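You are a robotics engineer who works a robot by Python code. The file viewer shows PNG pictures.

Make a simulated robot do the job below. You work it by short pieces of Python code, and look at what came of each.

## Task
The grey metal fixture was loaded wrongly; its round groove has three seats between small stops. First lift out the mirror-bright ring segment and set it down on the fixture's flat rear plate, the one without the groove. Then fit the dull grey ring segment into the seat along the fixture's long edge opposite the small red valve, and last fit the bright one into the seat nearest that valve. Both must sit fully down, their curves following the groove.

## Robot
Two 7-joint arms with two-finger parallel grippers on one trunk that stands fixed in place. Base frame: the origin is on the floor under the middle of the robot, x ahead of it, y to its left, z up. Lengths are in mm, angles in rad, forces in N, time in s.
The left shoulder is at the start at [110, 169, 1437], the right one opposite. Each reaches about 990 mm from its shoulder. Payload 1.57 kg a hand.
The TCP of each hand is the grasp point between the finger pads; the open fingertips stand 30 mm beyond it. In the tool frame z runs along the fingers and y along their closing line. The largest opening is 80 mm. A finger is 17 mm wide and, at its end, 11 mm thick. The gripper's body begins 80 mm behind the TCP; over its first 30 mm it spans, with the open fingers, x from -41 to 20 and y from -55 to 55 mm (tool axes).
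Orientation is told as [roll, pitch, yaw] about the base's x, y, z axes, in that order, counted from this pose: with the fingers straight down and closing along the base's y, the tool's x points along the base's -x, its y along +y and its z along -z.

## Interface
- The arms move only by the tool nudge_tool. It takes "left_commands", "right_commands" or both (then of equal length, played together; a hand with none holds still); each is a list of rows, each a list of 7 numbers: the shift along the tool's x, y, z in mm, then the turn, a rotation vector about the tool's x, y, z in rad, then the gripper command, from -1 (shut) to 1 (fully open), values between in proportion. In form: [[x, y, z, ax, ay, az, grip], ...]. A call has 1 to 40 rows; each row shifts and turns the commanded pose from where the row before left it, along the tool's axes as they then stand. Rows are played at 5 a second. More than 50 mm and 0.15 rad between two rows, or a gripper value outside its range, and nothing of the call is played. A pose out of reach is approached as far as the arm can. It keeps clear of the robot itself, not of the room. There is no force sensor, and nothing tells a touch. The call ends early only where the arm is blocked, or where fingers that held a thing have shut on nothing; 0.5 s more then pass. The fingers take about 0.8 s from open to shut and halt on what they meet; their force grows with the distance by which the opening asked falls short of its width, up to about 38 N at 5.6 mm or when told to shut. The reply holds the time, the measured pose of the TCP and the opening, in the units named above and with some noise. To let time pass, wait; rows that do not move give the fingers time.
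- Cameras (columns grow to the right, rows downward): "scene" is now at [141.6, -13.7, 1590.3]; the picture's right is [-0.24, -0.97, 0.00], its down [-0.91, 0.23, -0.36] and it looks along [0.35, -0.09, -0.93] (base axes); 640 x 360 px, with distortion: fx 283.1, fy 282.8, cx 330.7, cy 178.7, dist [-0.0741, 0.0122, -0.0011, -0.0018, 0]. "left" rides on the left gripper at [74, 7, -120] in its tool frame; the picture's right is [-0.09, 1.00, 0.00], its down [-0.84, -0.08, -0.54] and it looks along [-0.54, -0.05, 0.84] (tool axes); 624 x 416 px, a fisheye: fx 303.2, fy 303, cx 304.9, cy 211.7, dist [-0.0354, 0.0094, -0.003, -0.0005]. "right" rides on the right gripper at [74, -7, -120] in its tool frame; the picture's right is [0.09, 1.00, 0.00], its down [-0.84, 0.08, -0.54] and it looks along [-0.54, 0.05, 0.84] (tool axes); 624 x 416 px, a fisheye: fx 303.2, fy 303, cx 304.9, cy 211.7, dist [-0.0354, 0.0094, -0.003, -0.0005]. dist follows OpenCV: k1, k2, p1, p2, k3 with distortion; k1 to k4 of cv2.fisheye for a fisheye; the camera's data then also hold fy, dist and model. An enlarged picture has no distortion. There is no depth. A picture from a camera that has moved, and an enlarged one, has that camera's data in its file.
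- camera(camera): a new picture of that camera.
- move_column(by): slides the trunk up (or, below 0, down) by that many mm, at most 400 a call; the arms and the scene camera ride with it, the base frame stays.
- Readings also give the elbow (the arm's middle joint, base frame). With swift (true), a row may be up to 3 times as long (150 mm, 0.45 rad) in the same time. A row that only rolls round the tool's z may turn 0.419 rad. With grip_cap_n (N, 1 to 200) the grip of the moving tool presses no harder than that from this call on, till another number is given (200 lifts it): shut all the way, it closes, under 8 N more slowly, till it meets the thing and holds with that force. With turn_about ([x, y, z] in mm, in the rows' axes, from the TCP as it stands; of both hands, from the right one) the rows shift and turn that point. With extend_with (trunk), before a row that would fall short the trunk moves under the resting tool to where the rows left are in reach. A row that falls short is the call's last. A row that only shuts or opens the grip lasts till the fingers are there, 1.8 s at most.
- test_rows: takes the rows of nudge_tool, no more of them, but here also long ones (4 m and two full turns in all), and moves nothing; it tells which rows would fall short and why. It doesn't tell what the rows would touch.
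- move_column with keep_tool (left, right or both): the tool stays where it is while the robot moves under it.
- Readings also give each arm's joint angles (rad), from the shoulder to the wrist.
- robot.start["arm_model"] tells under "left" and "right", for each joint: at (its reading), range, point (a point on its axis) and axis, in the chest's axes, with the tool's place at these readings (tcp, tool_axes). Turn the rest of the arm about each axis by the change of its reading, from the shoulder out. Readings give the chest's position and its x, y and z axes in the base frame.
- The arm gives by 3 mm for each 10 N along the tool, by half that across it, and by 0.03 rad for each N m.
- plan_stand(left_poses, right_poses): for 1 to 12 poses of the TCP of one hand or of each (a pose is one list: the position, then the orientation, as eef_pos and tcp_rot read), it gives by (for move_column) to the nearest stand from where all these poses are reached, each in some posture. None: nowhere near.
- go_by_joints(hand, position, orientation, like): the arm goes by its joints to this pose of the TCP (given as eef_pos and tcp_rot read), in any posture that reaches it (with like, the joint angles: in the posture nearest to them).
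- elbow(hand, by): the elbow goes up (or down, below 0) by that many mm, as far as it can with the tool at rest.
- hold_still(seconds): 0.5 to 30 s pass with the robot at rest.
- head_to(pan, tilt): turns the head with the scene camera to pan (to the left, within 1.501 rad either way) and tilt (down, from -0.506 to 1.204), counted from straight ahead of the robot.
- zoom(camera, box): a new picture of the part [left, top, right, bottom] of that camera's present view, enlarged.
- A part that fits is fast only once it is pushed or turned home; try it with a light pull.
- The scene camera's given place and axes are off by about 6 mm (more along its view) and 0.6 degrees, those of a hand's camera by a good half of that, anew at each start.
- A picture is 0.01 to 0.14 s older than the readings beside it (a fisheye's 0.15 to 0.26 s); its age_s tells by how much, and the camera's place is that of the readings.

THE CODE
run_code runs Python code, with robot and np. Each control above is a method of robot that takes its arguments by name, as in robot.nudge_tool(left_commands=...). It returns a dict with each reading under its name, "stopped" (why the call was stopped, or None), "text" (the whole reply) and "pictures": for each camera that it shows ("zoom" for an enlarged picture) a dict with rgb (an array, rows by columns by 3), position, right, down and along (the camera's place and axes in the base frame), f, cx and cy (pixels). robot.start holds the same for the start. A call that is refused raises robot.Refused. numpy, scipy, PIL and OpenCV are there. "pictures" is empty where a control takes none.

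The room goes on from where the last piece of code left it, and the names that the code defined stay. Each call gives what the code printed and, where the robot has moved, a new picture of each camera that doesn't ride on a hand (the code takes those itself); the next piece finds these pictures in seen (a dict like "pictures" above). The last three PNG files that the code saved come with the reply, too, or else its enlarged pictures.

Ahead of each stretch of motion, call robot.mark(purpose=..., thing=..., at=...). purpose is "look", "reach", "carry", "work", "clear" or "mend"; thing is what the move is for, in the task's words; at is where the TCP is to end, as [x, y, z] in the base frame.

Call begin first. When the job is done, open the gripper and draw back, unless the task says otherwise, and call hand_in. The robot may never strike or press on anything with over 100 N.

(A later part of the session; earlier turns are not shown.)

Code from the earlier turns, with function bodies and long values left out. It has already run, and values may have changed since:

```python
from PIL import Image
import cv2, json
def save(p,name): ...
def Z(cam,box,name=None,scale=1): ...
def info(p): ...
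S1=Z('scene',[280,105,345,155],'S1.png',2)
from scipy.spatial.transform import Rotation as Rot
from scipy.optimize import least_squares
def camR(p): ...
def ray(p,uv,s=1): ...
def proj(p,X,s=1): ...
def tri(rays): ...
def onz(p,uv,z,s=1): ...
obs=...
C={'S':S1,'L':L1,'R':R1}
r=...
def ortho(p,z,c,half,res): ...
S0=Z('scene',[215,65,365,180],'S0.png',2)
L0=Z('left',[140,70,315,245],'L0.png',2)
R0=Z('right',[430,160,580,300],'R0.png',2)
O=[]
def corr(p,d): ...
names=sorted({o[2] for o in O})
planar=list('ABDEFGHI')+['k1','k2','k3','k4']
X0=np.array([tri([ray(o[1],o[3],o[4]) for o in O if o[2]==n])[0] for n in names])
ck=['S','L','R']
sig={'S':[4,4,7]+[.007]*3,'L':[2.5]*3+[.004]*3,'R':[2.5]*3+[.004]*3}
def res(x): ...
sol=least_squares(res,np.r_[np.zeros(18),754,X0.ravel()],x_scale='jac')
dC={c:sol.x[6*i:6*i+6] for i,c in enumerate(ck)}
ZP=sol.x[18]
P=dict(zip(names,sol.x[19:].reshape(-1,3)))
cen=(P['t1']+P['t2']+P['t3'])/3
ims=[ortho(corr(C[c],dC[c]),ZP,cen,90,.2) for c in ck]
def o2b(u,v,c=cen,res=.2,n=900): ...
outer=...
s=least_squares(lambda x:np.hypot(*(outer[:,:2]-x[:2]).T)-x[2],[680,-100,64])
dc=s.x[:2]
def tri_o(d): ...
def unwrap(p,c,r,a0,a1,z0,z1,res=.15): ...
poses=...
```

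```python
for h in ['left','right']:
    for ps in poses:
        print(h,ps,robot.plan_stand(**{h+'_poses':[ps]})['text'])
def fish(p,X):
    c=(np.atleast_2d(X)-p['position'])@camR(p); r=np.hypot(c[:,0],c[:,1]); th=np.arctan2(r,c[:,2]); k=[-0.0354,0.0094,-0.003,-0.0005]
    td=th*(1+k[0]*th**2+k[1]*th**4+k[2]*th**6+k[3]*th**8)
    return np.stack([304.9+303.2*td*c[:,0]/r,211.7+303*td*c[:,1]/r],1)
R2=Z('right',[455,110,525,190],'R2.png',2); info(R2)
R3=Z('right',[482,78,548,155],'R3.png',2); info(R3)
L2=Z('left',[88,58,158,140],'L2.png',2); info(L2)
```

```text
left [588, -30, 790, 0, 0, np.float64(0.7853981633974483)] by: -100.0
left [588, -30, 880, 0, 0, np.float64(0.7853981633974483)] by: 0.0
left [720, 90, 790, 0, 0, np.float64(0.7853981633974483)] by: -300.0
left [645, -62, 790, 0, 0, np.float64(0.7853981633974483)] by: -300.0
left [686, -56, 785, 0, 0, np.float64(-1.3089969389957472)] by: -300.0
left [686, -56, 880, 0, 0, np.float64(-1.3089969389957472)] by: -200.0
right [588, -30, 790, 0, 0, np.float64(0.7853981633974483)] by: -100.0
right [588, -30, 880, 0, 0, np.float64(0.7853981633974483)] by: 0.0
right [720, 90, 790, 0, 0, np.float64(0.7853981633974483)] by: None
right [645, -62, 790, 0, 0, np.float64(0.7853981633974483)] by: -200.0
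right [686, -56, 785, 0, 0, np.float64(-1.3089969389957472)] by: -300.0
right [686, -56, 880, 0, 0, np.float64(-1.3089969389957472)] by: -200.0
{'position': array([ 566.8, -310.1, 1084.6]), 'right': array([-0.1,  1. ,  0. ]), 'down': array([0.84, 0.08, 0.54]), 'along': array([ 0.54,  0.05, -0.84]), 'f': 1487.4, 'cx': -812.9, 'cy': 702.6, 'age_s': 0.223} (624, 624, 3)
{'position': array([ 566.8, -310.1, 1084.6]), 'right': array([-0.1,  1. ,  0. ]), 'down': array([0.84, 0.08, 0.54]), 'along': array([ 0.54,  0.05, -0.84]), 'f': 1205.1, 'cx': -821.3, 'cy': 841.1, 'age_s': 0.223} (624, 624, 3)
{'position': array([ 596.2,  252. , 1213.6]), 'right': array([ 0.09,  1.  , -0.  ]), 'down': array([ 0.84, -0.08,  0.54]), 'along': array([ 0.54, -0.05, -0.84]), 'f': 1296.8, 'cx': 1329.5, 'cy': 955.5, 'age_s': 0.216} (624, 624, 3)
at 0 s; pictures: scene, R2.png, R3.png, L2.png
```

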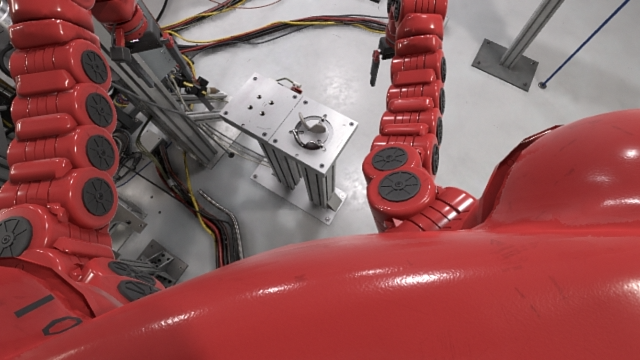

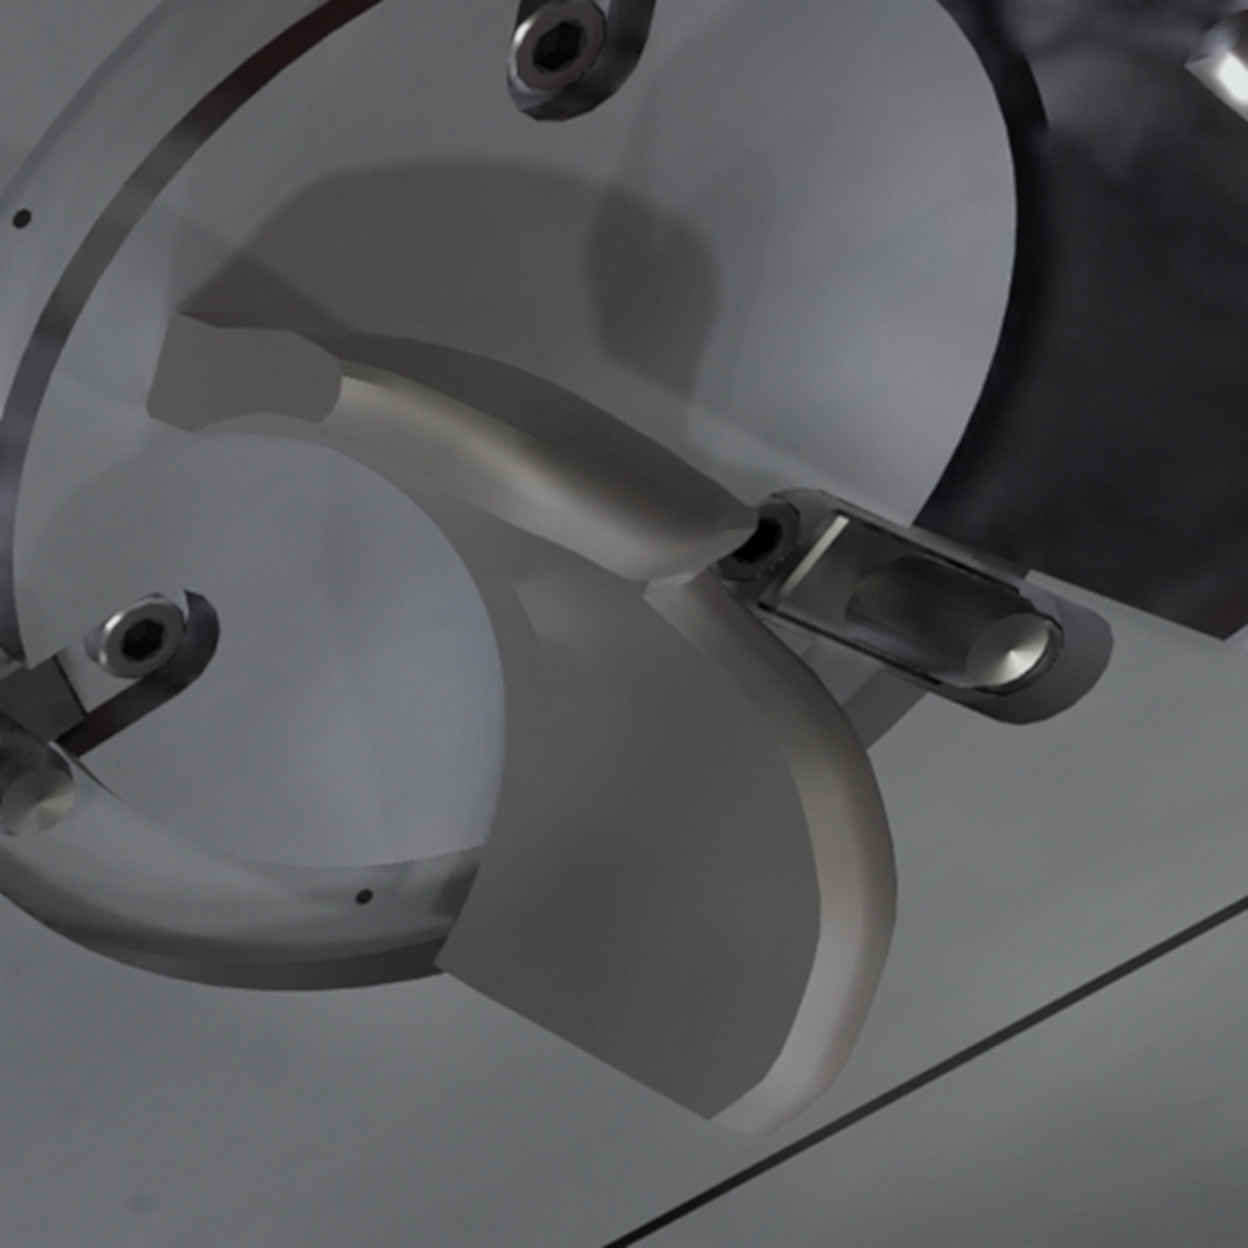

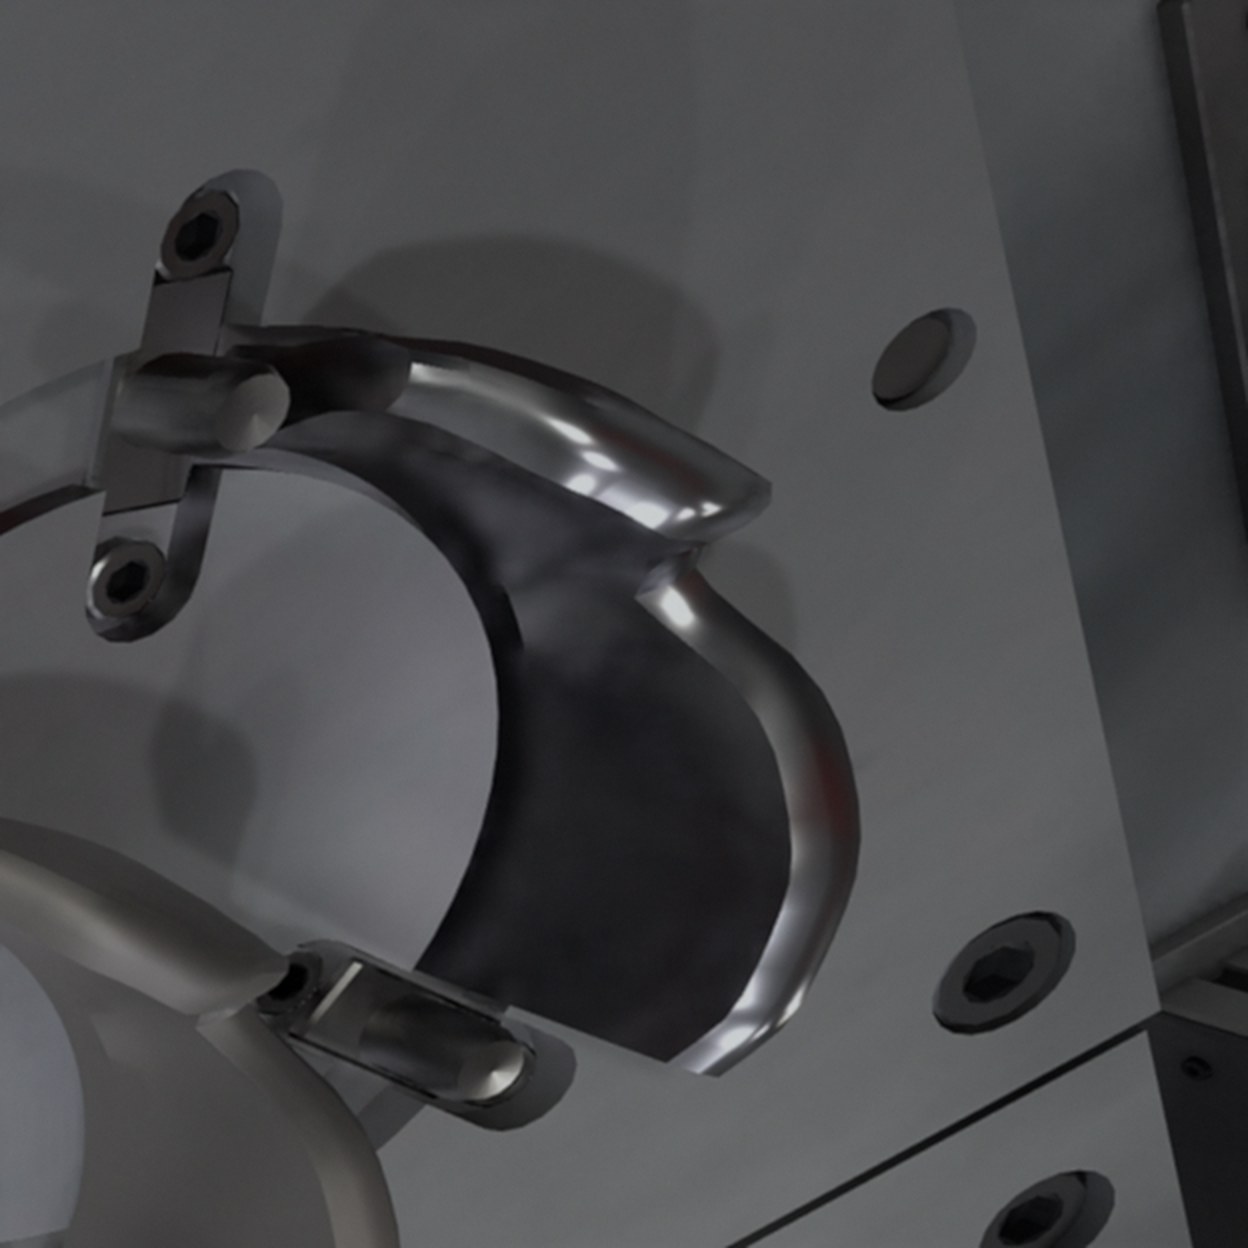

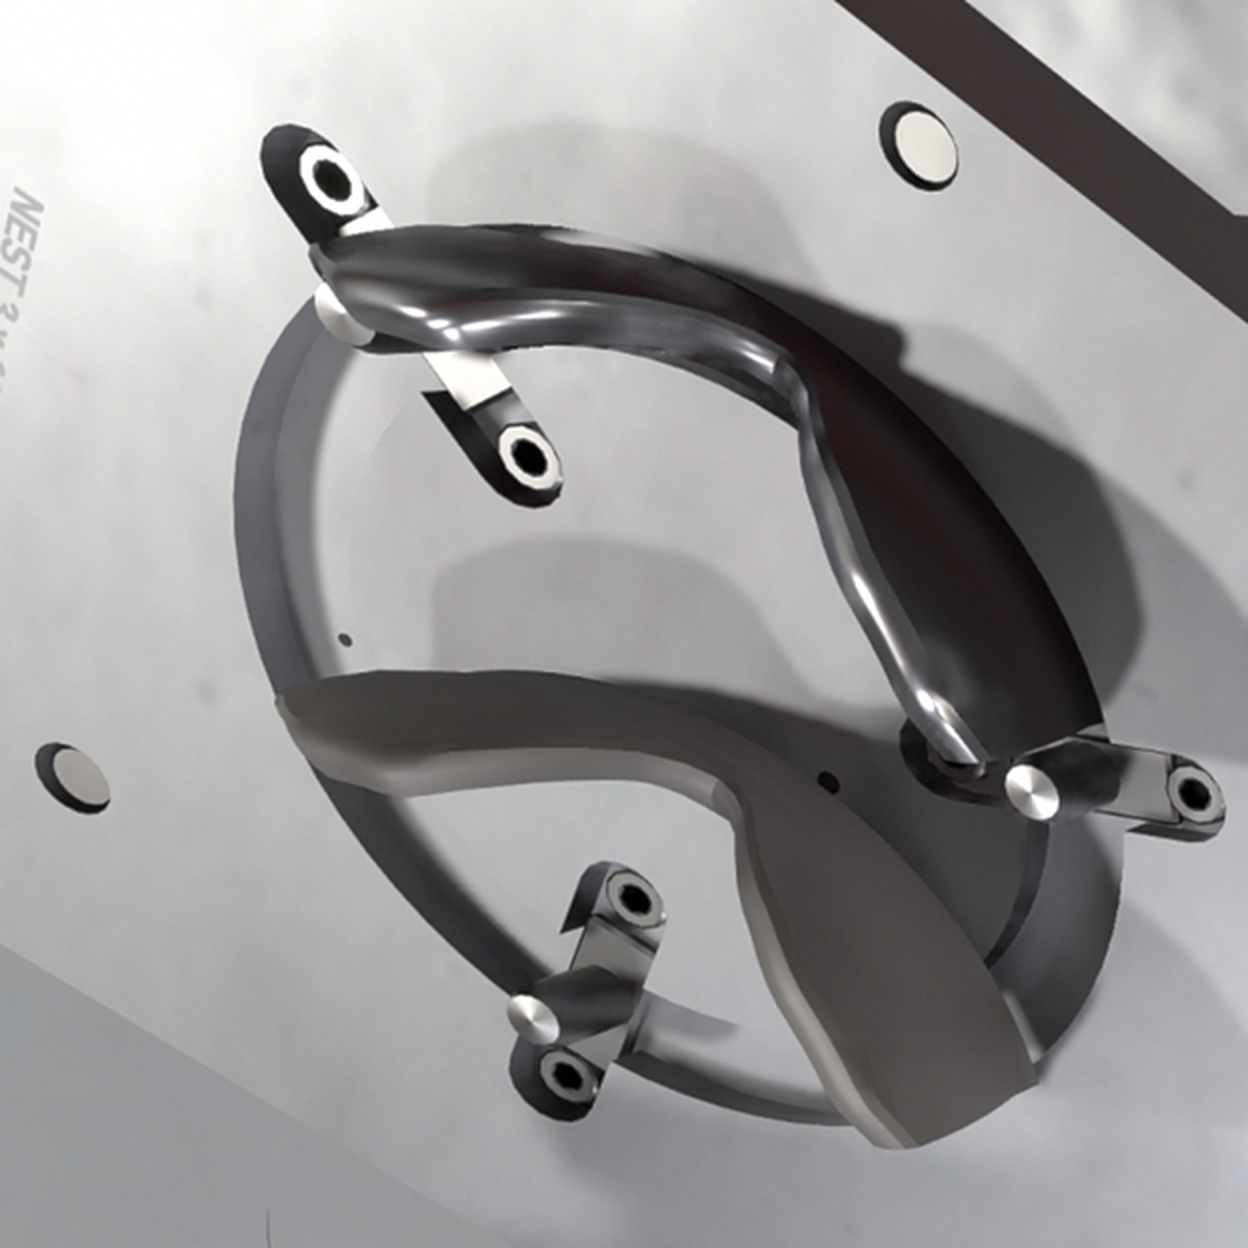

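```python
def onplane(p,uv,p0,n,s=1):
    o,d=ray(p,uv,s); return o+d*np.dot(p0-o,n)/np.dot(d,n)
R2c=corr(R2,dC['R']); L2c=corr(L2,dC['L']); S1c=corr(S1,dC['S']); R3c=corr(R3,dC['R'])
a=np.radians(-171.4); n=np.array([-np.sin(a),np.cos(a),0]); p0=np.r_[dc,ZP]
for uv in [(174,312),(222,327),(265,327),(300,335),(335,355),(342,377),(335,408),(320,422),(268,412),(225,420),(193,433),(150,415),(146,405)]:
    X=onplane(R2c,uv,p0,n,2); print(uv,np.hypot(*(X[:2]-dc)).round(1),(X[2]-ZP).round(1))
for nm,rs in dict(top_in=[(R2c,(710,1117)),(S1c,(474,110))],top_out=[(L2c,(915,1147)),(S1c,(445,110))],bot_out=[(L2c,(1039,1082)),]).items():
    if len(rs)>1:
        X,e=tri([ray(p,uv,2) for p,uv in rs]); v=X[:2]-dc; print(nm,X[2]-ZP,e,np.hypot(*v),np.degrees(np.arctan2(v[1],v[0])))
AM=robot.start['arm_model']
def fk(h,q,full=False):
    m=AM[h]; R=np.eye(3); t=np.zeros(3); pts=[]
    for i in range(7):
        p=np.array(m['point'][i]); pts.append(R@p+t); Ri=Rot.from_rotvec(np.array(m['axis'][i])*(q[i]-m['at'][i])).as_matrix()
        t=R@(p-Ri@p)+t; R=R@Ri
    out=(R@np.array(m['tcp'])+t,R@np.array(m['tool_axes']).T)
    return out+(np.array(pts),) if full else out
R0t=np.diag([-1.,1,-1])
def rpy2R(r): return Rot.from_euler('xyz',r).as_matrix()@R0t
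def R2rpy(R): return Rot.from_matrix(R@R0t).as_euler('xyz')
chest0=np.array(robot.start['chest position'])
def ik(h,pos,rpy,dz,q0=None):
    m=AM[h]; lo,hi=np.array(m['range']).T; Rt=rpy2R(rpy); pt=np.array(pos)-chest0-[0,0,dz]+[-3,0,5]
    q0=np.clip(m['at'] if q0 is None else q0,lo+1e-3,hi-1e-3)
    def f(q):
        p,R=fk(h,q); return np.r_[p-pt,200*Rot.from_matrix(R@Rt.T).as_rotvec(),.3*(q-q0)]
    s=least_squares(f,q0,bounds=(lo,hi)); return s.x,np.linalg.norm(s.fun[:6])
for h in ['left','right']:
    for dz in [-150,-200,-250,-300,-350]:
        print(h,dz,[(round(e,1),round(q[3],2),round(q[5],2)) for q,e in [(lambda t:(list(map(float,t[0])),float(t[1])))(ik(h,ps[:3],ps[3:],dz)) for ps in poses]])
```

```text
(174, 312) 62.4 -0.1
(222, 327) 63.0 9.3
(265, 327) 64.7 16.8
(300, 335) 65.3 22.9
(335, 355) 64.9 29.4
(342, 377) 63.3 31.4
(335, 408) 60.4 31.8
(320, 422) 58.6 30.1
(268, 412) 57.4 21.2
(225, 420) 54.8 14.3
(193, 433) 52.2 9.2
(150, 415) 51.8 0.4
(146, 405) 52.6 -0.8
top_in 40.96468031907341 [0.49586259467453214, 0.4958625946747825] 59.08825602816274 83.57893876539413
top_out 41.645671577044595 [0.46386336719805976, 0.463863367198239] 65.3795451483365 83.30323196788741
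left -150 [(0.0, 0.06, -0.55), (0.0, -0.06, -0.48), (12.0, 0.16, -0.61), (0.0, 0.2, -0.65), (15.2, 0.16, -0.6), (6.6, 0.16, -0.67)]
left -200 [(0.0, 0.04, -0.56), (0.0, -0.07, -0.51), (6.3, 0.16, -0.65), (0.0, 0.19, -0.68), (9.2, 0.16, -0.64), (7.1, 0.14, -0.68)]
left -250 [(0.0, -0.06, -0.49), (0.0, 0.04, -0.63), (3.9, 0.16, -0.68), (0.0, 0.15, -0.68), (6.5, 0.16, -0.67), (12.0, 0.11, -0.68)]
left -300 [(0.0, -0.04, -0.54), (14.8, 0.08, -0.68), (5.4, 0.13, -0.68), (0.0, 0.12, -0.68), (7.4, 0.13, -0.68), (20.5, 0.08, -0.68)]
left -350 [(0.0, 0.06, -0.65), (51.7, 0.11, -0.68), (11.2, 0.1, -0.68), (0.0, 0.08, -0.68), (12.7, 0.1, -0.68), (32.2, 0.07, -0.68)]
right -150 [(8.7, 0.3, -0.68), (0.0, -0.12, -0.43), (61.4, 0.18, -0.56), (0.0, 0.24, -0.68), (9.9, 0.18, -0.62), (3.7, 0.18, -0.68)]
right -200 [(0.0, -0.12, -0.4), (0.0, 0.07, -0.62), (56.9, 0.18, -0.59), (0.0, 0.19, -0.68), (5.2, 0.18, -0.65), (6.1, 0.14, -0.68)]
right -250 [(0.0, 0.05, -0.58), (0.0, 0.1, -0.68), (55.5, 0.18, -0.62), (0.0, 0.16, -0.68), (3.8, 0.17, -0.68), (12.6, 0.12, -0.68)]
right -300 [(0.0, 0.08, -0.64), (4.8, 0.07, -0.68), (57.2, 0.18, -0.65), (0.0, 0.12, -0.68), (6.6, 0.14, -0.68), (22.7, 0.09, -0.68)]
right -350 [(0.0, 0.1, -0.68), (26.4, 0.05, -0.68), (61.9, 0.18, -0.67), (0.0, 0.02, -0.63), (13.5, 0.11, -0.68), (35.8, 0.08, -0.68)]
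at 0 s; pictures: none, as the robot has not moved
```

```python
prof=np.array([(62.4,0),(63.0,.29),(64.7,.53),(65.3,.72),(64.9,.92),(63.3,.99),(60.4,1.0),(58.6,.94),(57.4,.66),(54.8,.45),(52.2,.29),(51.9,0)])
kn=np.linspace(-53.3,53.3,15); H=np.array([42,45,45,44,38,30,22,19,26,38,46,45,39,34,31.5])
from scipy.interpolate import PchipInterpolator
def mesh(H=H,prof=prof,n=57,half=53.3):
    th=np.linspace(-1,1,n); h=PchipInterpolator(np.linspace(-1,1,len(H)),H)(th); a=np.radians(th*half)
    return np.stack([np.outer(np.cos(a),prof[:,0]),np.outer(np.sin(a),prof[:,0]),np.outer(h,prof[:,1])],-1)
def T(pos,R=np.eye(3)):
    M=np.eye(4);M[:3,:3]=R;M[:3,3]=pos;return M
def Rz(d): return Rot.from_euler('z',d,degrees=True).as_matrix()
def app(M,X): return X@M[:3,:3].T+M[:3,3]
def mask(p,M,V,s=2):
    n,m,_=V.shape; uv=proj(p,app(M,V.reshape(-1,3)),s).reshape(n,m,2); im=np.zeros((p['rgb'].shape[0]*s,p['rgb'].shape[1]*s),np.uint8)
    U=np.round(uv*16).astype(np.int32)
    for i in range(n-1):
        for j in range(m):
            k=(j+1)%m; cv2.fillPoly(im,[np.array([U[i,j],U[i+1,j],U[i+1,k],U[i,k]])],255,shift=4)
    cv2.fillPoly(im,[U[0]],255,shift=4);cv2.fillPoly(im,[U[-1]],255,shift=4)
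    return im,uv
def overlay(p,Ms,V,name=None,s=2,gain=1,extra=None):
    im=cv2.resize(np.clip(p['rgb']*float(gain),0,255).astype(np.uint8),None,fx=s,fy=s,interpolation=cv2.INTER_CUBIC)
    for M,col in zip(Ms,[(0,255,0),(255,255,0),(0,255,255)]):
        mk,uv=mask(p,M,V,s); cs,_=cv2.findContours(mk,cv2.RETR_EXTERNAL,cv2.CHAIN_APPROX_NONE); cv2.drawContours(im,cs,-1,col,1)
        for e in (uv[0],uv[-1]): cv2.polylines(im,[np.round(e).astype(np.int32)],True,(255,0,255),1)
    for L in extra or []: cv2.polylines(im,[np.round(proj(p,L,s)).astype(np.int32)],False,(255,60,60),1)
    if name: Image.fromarray(im).save(name)
    return im
Md=T(np.r_[dc,ZP],Rz(135.1))
sil=[(R2c,[(400,336),(480,355),(560,391),(640,441),(700,482),(750,515),(735,548),(707,568),(780,640),(840,710),(880,790),(897,880),(885,970),(850,1055),(815,1108),(765,1135),(710,1118),(570,1038),(436,962),(480,850),(505,720),(490,600),(440,515),(370,460),(280,431),(146,405),(174,312)]),
(L2c,[(278,697),(300,750),(350,782),(410,796),(500,785),(600,779),(680,797),(730,825),(738,880),(760,980),(800,1060),(860,1140),(910,1148),(980,1120),(1039,1082),(1000,985),(930,890),(850,810),(750,742),(650,698),(550,676),(450,673),(370,672)]),
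(S1c,[(446,108),(473,108),(500,155),(520,205),(555,275),(590,312),(617,321),(660,285),(703,264),(750,272),(790,295),(824,314),(832,350),(830,390),(780,402),(710,406),(640,394),(580,365),(520,312),(480,245),(455,185),(444,135)])]
from scipy.spatial import cKDTree
def sdf(p,M,V,pts,s=2):
    mk,_=mask(p,M,V,s); d=cv2.distanceTransform(255-mk,cv2.DIST_L2,5)-cv2.distanceTransform(mk,cv2.DIST_L2,5); d=cv2.GaussianBlur(d,(0,0),1.5)
    return np.array([d[int(v),int(u)] for u,v in pts])
H0=H.copy()
def f(x):
    V=mesh(H0+x[:15]); M=T(np.r_[dc+x[15:17],ZP],Rz(135.1+x[17]))
    return np.r_[np.concatenate([sdf(p,M,V,q) for p,q in sil]),.15*np.diff(H0+x[:15],2)]
def gn(f,x,step,it=6,lam=.05):
    for _ in range(it):
        r=f(x); J=np.stack([(f(x+step*e)-f(x-step*e))/2 for e in np.eye(len(x))],1)
        x=x-step*np.linalg.solve(J.T@J+lam*np.eye(len(x)),J.T@r)
    return x,f(x)
x,r=gn(f,np.zeros(18),np.ones(18)*.6,5); H=H0+x[:15]; print(H,x[15:],r.std(),r)
V=mesh(H); Md=T(np.r_[dc+x[15:17],ZP],Rz(135.1+x[17])); Mb=T(np.r_[cen[:2]+1.3*Rz(135)[:2,0],ZP-8],Rz(135))
for p,nm in[(R2c,'a.png'),(L2c,'b.png'),(S1c,'c.png')]: overlay(p,[Md,Mb],V,nm)
```

```text
[43.63 48.57 49.35 47.19 47.07 38.94 29.41 11.93 28.45 43.22 53.3  70.26 29.2  39.19 34.83] [1.11 0.62 1.84] 9.164274162337604 [  8.41   9.63   3.55 -14.89 -31.31 -40.1  -11.45   5.67   4.25  10.53   3.46  -3.91   0.61  -7.25  -0.15  -0.55  -4.95  -1.13   3.18   0.15  -1.85  -9.38
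 -12.65 -13.61 -18.    -5.97  12.    -1.57 -24.75  11.95  28.95  10.11  -3.33  -0.19  -1.13 -10.59   4.95  11.11   7.75  -2.33   2.74   2.27  -0.26  -2.95
  -2.05  -2.35  -0.56   1.     0.79   5.85  -0.26  -0.92   2.13   0.35  -8.07  -6.29   1.24   1.29  -9.79  12.07   2.07 -10.1   -4.52   5.18   4.52   3.99
   3.82   0.86  -1.23   0.71   5.16   3.14  -0.62  -0.44   0.31  -1.2   -0.21  -1.19   5.1   -0.26  -0.7    1.03  -8.7    7.66  -2.15]
at 0 s; pictures: a.png, b.png, c.png
```

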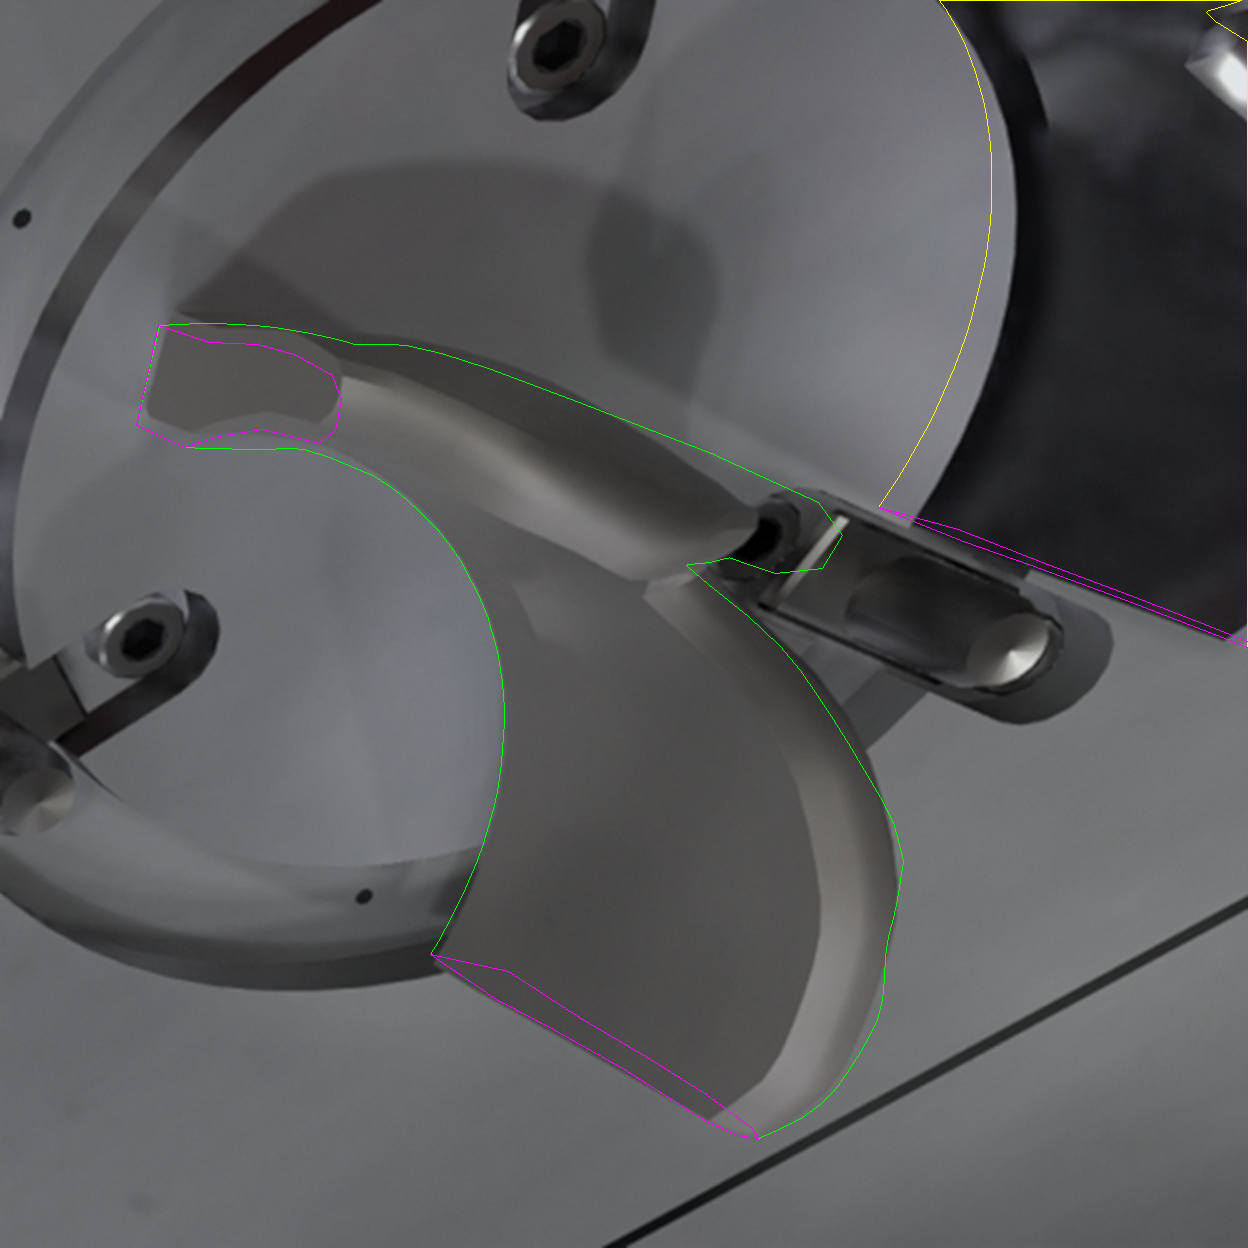

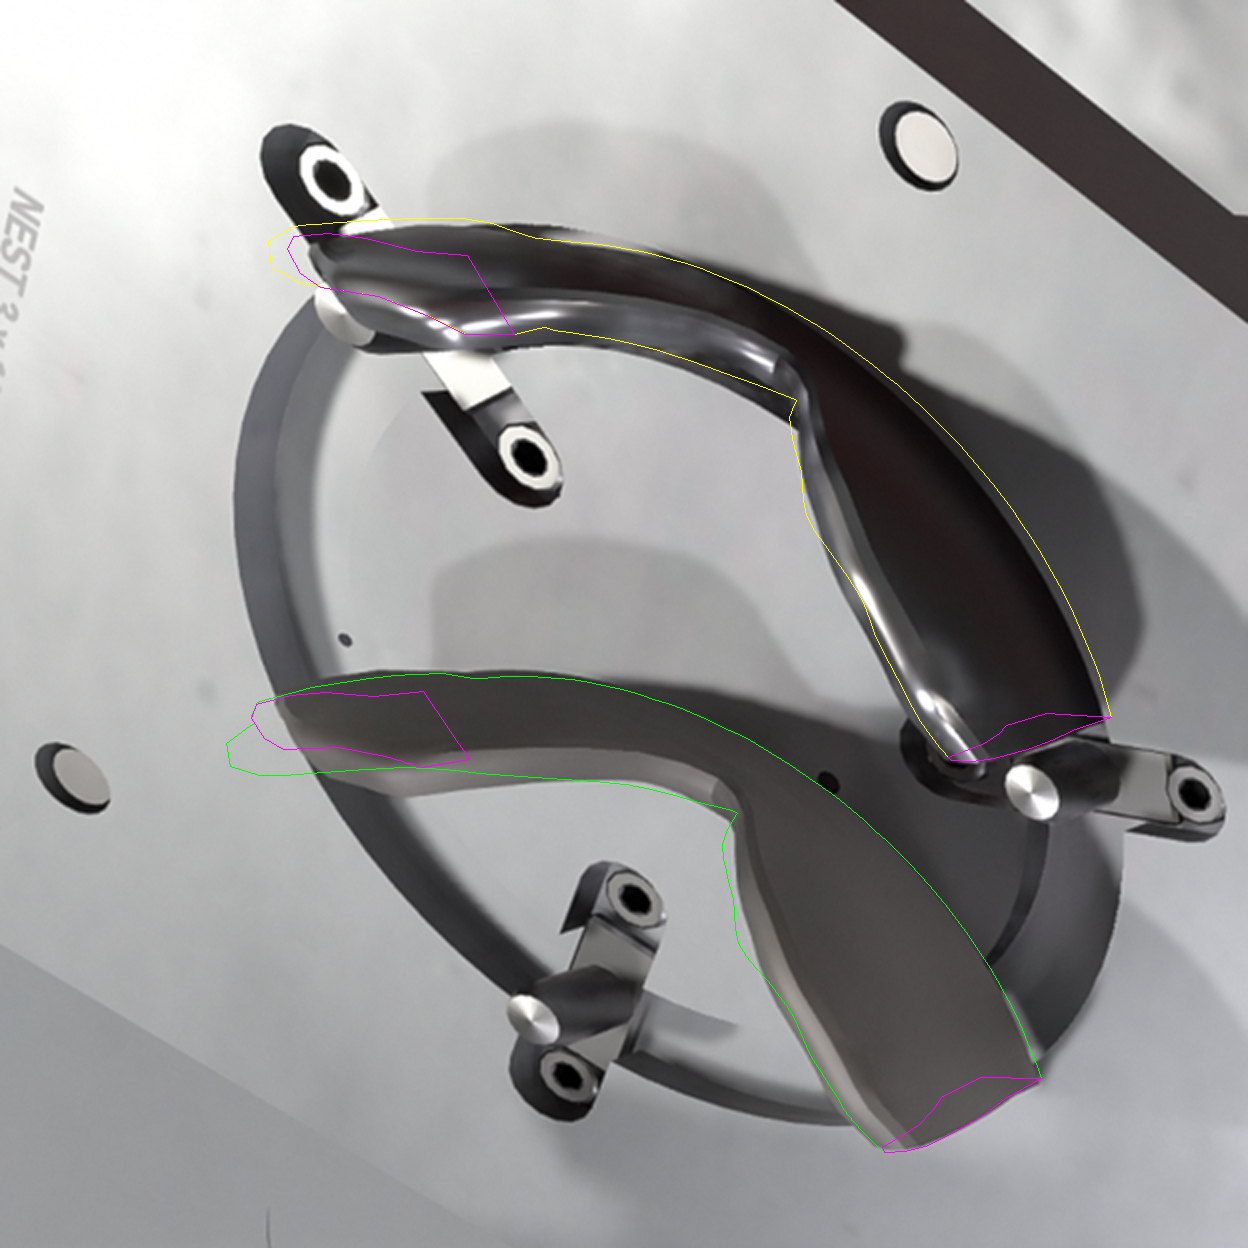

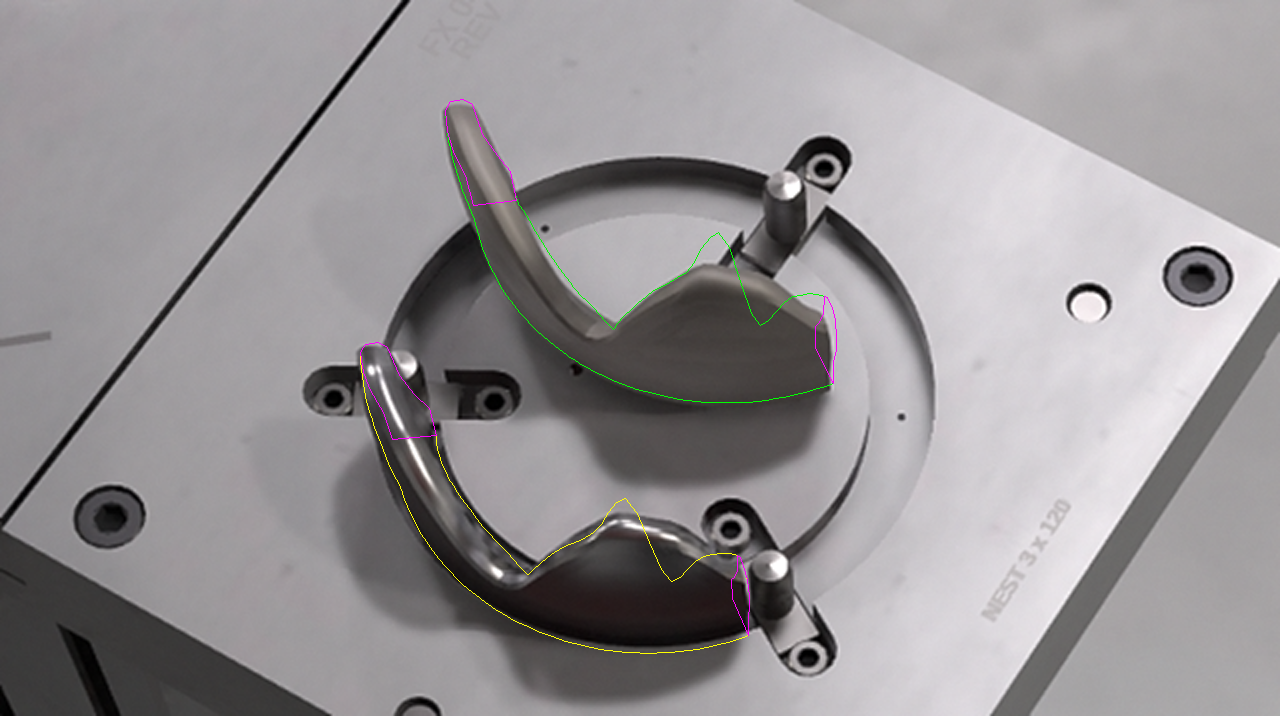

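```python
from scipy.ndimage import map_coordinates
def mesh(H,Ln,prof=prof,n=43,half=53.3,Th=None):
    th=np.linspace(-1,1,n); h=PchipInterpolator(np.linspace(-1,1,len(H)),H)(th); l=PchipInterpolator(np.linspace(-1,1,len(Ln)),Ln)(th); a=np.radians(th*half)
    r=prof[None,:,0]+np.outer(l,prof[:,1]**1.5)
    return np.stack([np.cos(a)[:,None]*r,np.sin(a)[:,None]*r,np.outer(h,prof[:,1])],-1)
def sdf(p,M,V,pts,s=2):
    mk,_=mask(p,M,V,4); cs,_=cv2.findContours(mk,cv2.RETR_EXTERNAL,cv2.CHAIN_APPROX_SIMPLE); c=max(cs,key=len)
    return np.array([-cv2.pointPolygonTest(c,((u+.5)*4/s-.5,(v+.5)*4/s-.5),True) for u,v in pts])*s/4
def lm(f,x,step,it=10,lam=1):
    r=f(x)
    for _ in range(it):
        J=np.stack([(f(x+step*e)-f(x-step*e))/2 for e in np.eye(len(x))],1)
        for k in range(6):
            x2=x-step*np.linalg.solve(J.T@J+lam*np.eye(len(x)),J.T@r); r2=f(x2)
            if r2@r2<r@r: x,r=x2,r2; lam/=3; break
            lam*=4
        else: break
    return x,r
H0=np.array([42,46,47,46,43,36,26,19,28,41,50,52,46,37,31.5])
def f(x):
    V=mesh(H0+x[:15],x[18:]); M=T(np.r_[dc+x[15:17],ZP],Rz(135.1+x[17]))
    return np.r_[np.concatenate([sdf(p,M,V,q) for p,q in sil]),.2*np.diff(H0+x[:15],2),x[15:18]*5,.8*np.diff(x[18:],2),x[-1]*3]
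x,r=lm(f,np.zeros(33),np.r_[np.ones(15)*.6,np.ones(18)*.3],8); H=H0+x[:15]; Ln=x[18:]; print(H,x[15:18],Ln,r.std())
V=mesh(H,Ln); Md=T(np.r_[dc+x[15:17],ZP],Rz(135.1+x[17])); Mb=T(np.r_[cen[:2]+1.3*Rz(135)[:2,0],ZP-8],Rz(135))
for p,nm in[(R2c,'a.png'),(L2c,'b.png'),(S1c,'c.png')]: overlay(p,[Md,Mb],V,nm)
```

```text
[42.32 50.13 49.93 49.31 45.54 38.59 27.3  18.25 29.92 41.63 45.73 53.55 51.27 39.08 30.35] [-0.23  0.16  0.51] [ 1.83 -1.34 -1.2  -1.03  0.18  1.16  0.48 -0.43  0.1  -2.36 -6.93 -5.27 -0.88  0.52 -0.  ] 2.519923369765767
at 0 s; pictures: a.png, b.png, c.png
```

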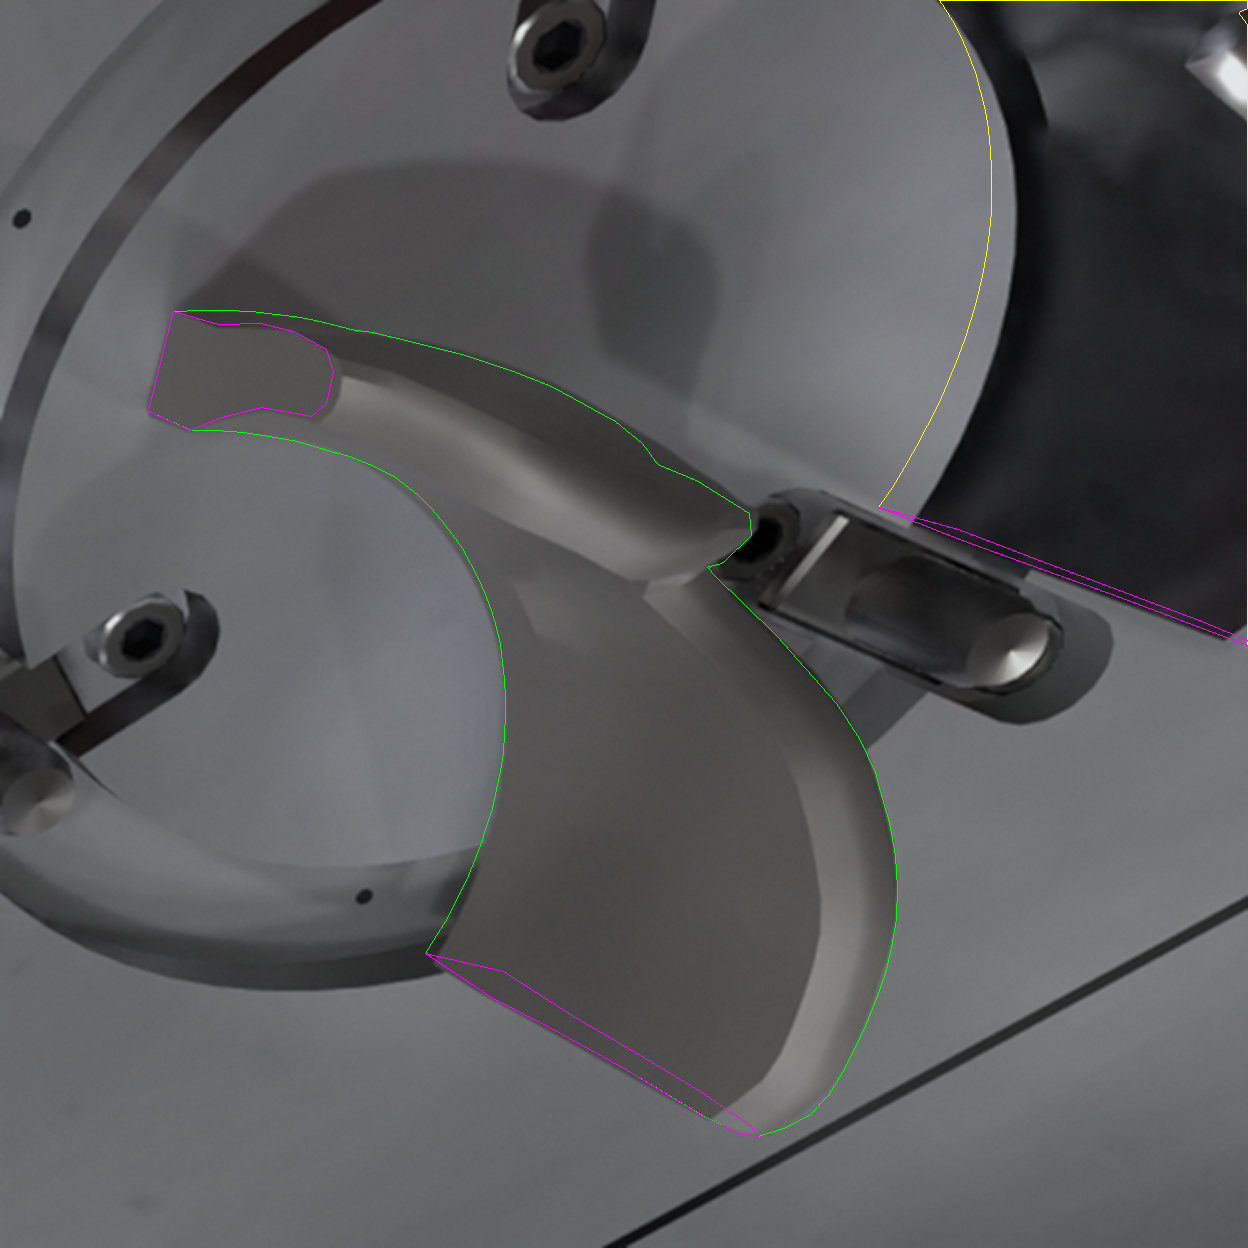

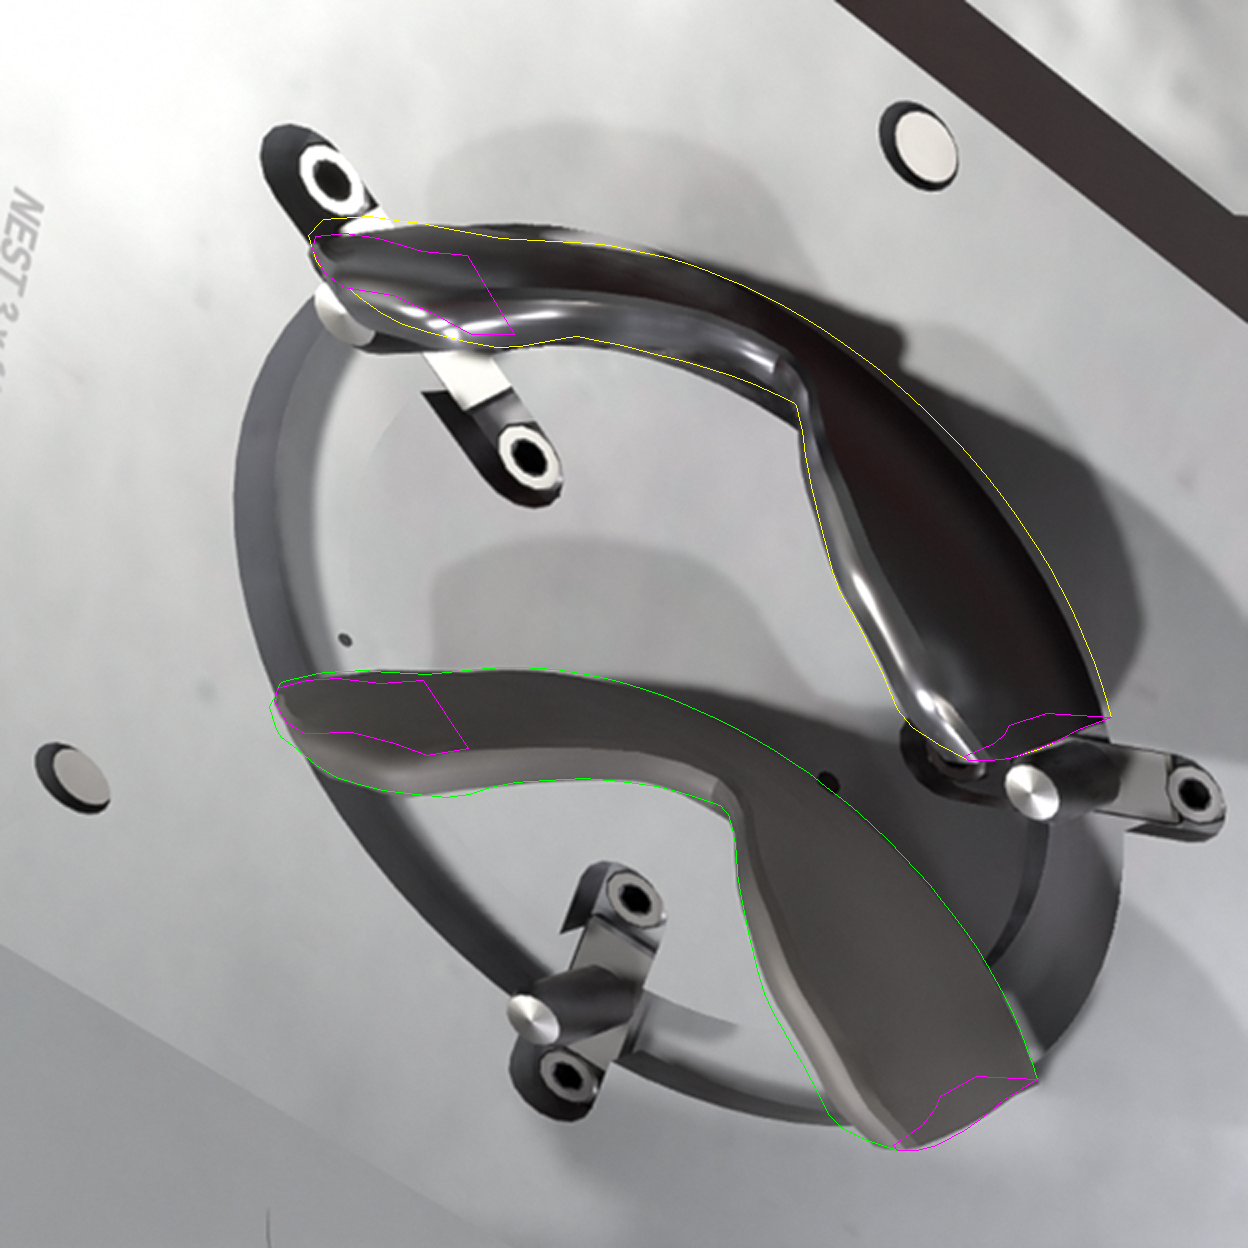

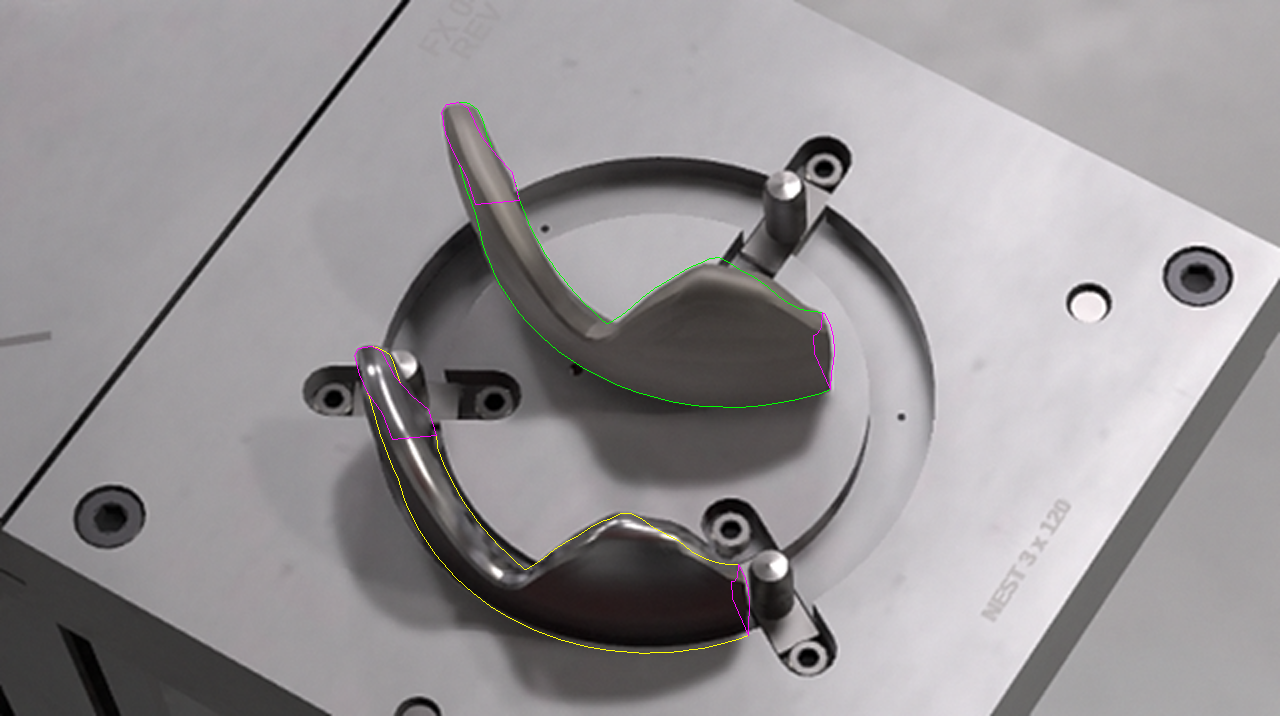

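```python
def grasp(th,r,zt,beta=0,gam=0):
    # tool pose in segment frame; y=outward radial, x=ccw tangent (camera side), z=down
    R=Rz(th)@np.array([[0,1,0],[1,0,0],[0,0,-1.]])
    R=R@Rot.from_euler('x',gam,degrees=True).as_matrix()@Rot.from_euler('y',-beta,degrees=True).as_matrix()
    tip=Rz(th)@[r,0,zt]; return T(tip-30*R[:,2],R)
def p6(M): return [float(v) for v in np.r_[M[:3,3],R2rpy(M[:3,:3])]]
def up(M,dz): return T([0,0,dz])@M
def seat(a,off=2.2): return T(np.r_[cen[:2]+off*Rz(a)[:2,0],ZP-8],Rz(a))
def rear(mid,a): return T(np.r_[np.array(mid)-57*Rz(a)[:2,0],ZP],Rz(a))
def ps_(h,L): return robot.plan_stand(**{h+'_poses':[p6(m) for m in L]})['text']
print(grasp(28,60,20,15))
for h,th,be in [('left',28,0),('left',28,15),('left',28,25),('left',0,0),('left',-33,0),('right',-33,-20),('right',0,0)]:
    G=grasp(th,60,20 if th else 10,be); Mr=rear([715,110],110)
    L=[Mb@G,up(Mb@G,45),up(Mr@G,30),Mr@G,Md@G,up(Md@G,45),up(seat(15)@G,45),seat(15)@G]
    print(h,th,be,ps_(h,L),[ps_(h,[m]) for m in L])
```

```text
[[-0.45  0.88  0.12 49.33]
 [ 0.85  0.47 -0.23 35.02]
 [-0.26  0.   -0.97 48.98]
 [ 0.    0.    0.    1.  ]]
left 28 0 by: -100.0 ['by: -100.0', 'by: -100.0', 'by: -200.0', 'by: -300.0', 'by: -200.0', 'by: -200.0', 'by: -300.0', 'by: -300.0']
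left 28 15 by: -200.0 ['by: -100.0', 'by: -100.0', 'by: -200.0', 'by: -200.0', 'by: -300.0', 'by: -200.0', 'by: -100.0', 'by: -200.0']
left 28 25 by: -300.0 ['by: -200.0', 'by: -100.0', 'by: -100.0', 'by: -200.0', 'by: -300.0', 'by: -300.0', 'by: -100.0', 'by: -100.0']
left 0 0 by: None ['by: -100.0', 'by: -100.0', 'by: -300.0', 'by: -300.0', 'by: -200.0', 'by: -200.0', 'by: None', 'by: None']
left -33 0 by: None ['by: -200.0', 'by: -100.0', 'by: None', 'by: None', 'by: -300.0', 'by: -300.0', 'by: None', 'by: None']
right -33 -20 by: None ['by: None', 'by: None', 'by: None', 'by: None', 'by: None', 'by: None', 'by: -200.0', 'by: -200.0']
right 0 0 by: None ['by: -100.0', 'by: -100.0', 'by: None', 'by: None', 'by: -200.0', 'by: -100.0', 'by: -200.0', 'by: -300.0']
at 0 s; pictures: scene
```

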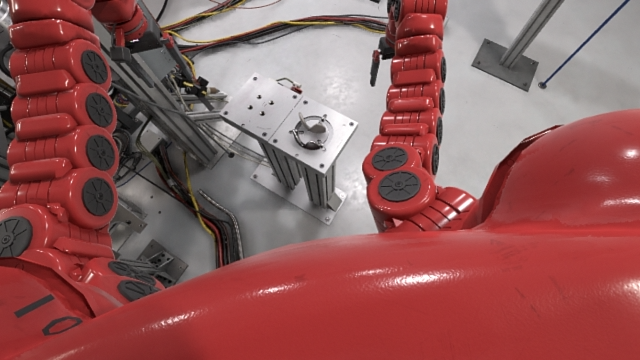

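```python
G=grasp(28,59,20,15)
robot.mark(purpose='reach',thing='mirror-bright ring segment',at=[float(v) for v in (Mb@G)[:3,3]])
st=robot.move_column(by=-200,keep_tool='right'); print(st['text'])
```

```text
time_s: 3.6
left_eef_pos: [669.4, 244.5, 893.9]
left_tcp_rot: [-0.002, 0.003, 0.003]
left_opening: 80.3
left_joint angles: [0.859, 0.52, -0.489, 0.127, -0.009, -0.691, 0.115]
left_elbow: [474.9, 267.1, 1112.7]
right_eef_pos: [640.0, -301.0, 965.0]
right_tcp_rot: [-0.001, 0.003, 0.001]
right_opening: 79.8
right_joint angles: [-0.583, 0.625, 0.52, 0.093, -0.298, -0.691, -0.588]
right_elbow: [479.6, -195.6, 1183.9]
trunk travel left (down, up): [-550.0, 340.0]
chest position: [4.5, 0.5, 1150.7]
chest axes: [[1.0, 0.0, -0.0035], [0.0, 1.0, -0.0004], [0.0035, 0.0004, 1.0]]
head pan, tilt: [-0.244, 1.201]
at 4 s; pictures: scene
```

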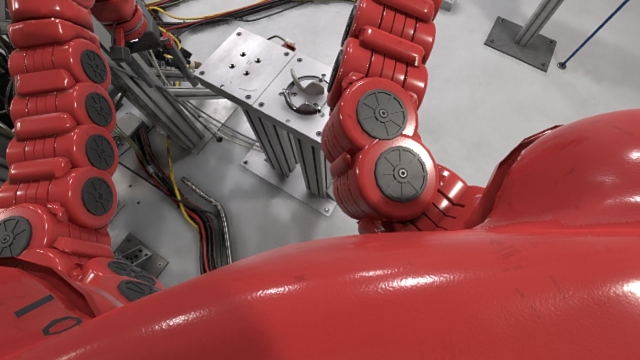

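```python
def scenepx(p,X):
    c=(np.atleast_2d(X)-p['position'])@camR(p)
    return cv2.projectPoints(c,np.zeros(3),np.zeros(3),np.array([[283.1,0,330.7],[0,282.8,178.7],[0,0,1]]),np.array([-0.0741,0.0122,-0.0011,-0.0018,0]))[0][:,0]
def ZX(cam,X,name=None,pad=4,gain=1):
    p=robot.camera(camera=cam)['pictures'][cam]; uv=(scenepx if cam=='scene' else fish)(p,X); Hh,W=p['rgb'].shape[:2]
    lo=np.maximum(uv.min(0)-pad,0); hi=np.minimum(uv.max(0)+pad,[W,Hh])
    q=Z(cam,[int(lo[0]),int(lo[1]),int(hi[0]),int(hi[1])]); q['cam']=cam
    if name: overlay(q,[],V,name,gain=gain)
    return q
def circ(c,r,z,a0=0,a1=360,n=90):
    a=np.radians(np.linspace(a0,a1,n)); return np.stack([c[0]+r*np.cos(a),c[1]+r*np.sin(a),np.full(n,z)],1)
VV=lambda M: app(M,V.reshape(-1,3))
L3=ZX('left',np.r_[VV(Md),VV(Mb)],'L3.png'); info(L3)
S3=ZX('scene',np.r_[VV(Md),VV(Mb),circ(cen,80,ZP)],'S3.png',0); info(S3)
l=robot.camera(camera='left')['pictures']['left']; overlay(l,[],V,'l.png');
```

```text
{'position': array([ 594. ,  251.4, 1015.2]), 'right': array([ 0.09,  1.  , -0.  ]), 'down': array([ 0.84, -0.07,  0.54]), 'along': array([ 0.54, -0.05, -0.84]), 'f': 296.5, 'cx': 635.7, 'cy': 635.7, 'age_s': 0.217, 'cam': 'left'} (624, 624, 3)
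{'position': array([ 141.1,  -13.6, 1390.3]), 'right': array([-0.24, -0.97,  0.  ]), 'down': array([-0.91,  0.23, -0.36]), 'along': array([ 0.35, -0.09, -0.93]), 'f': 1906.2, 'cx': 480.8, 'cy': 755.2, 'age_s': 0.068, 'cam': 'scene'} (358, 640, 3)
at 4 s; pictures: L3.png, S3.png, l.png
```

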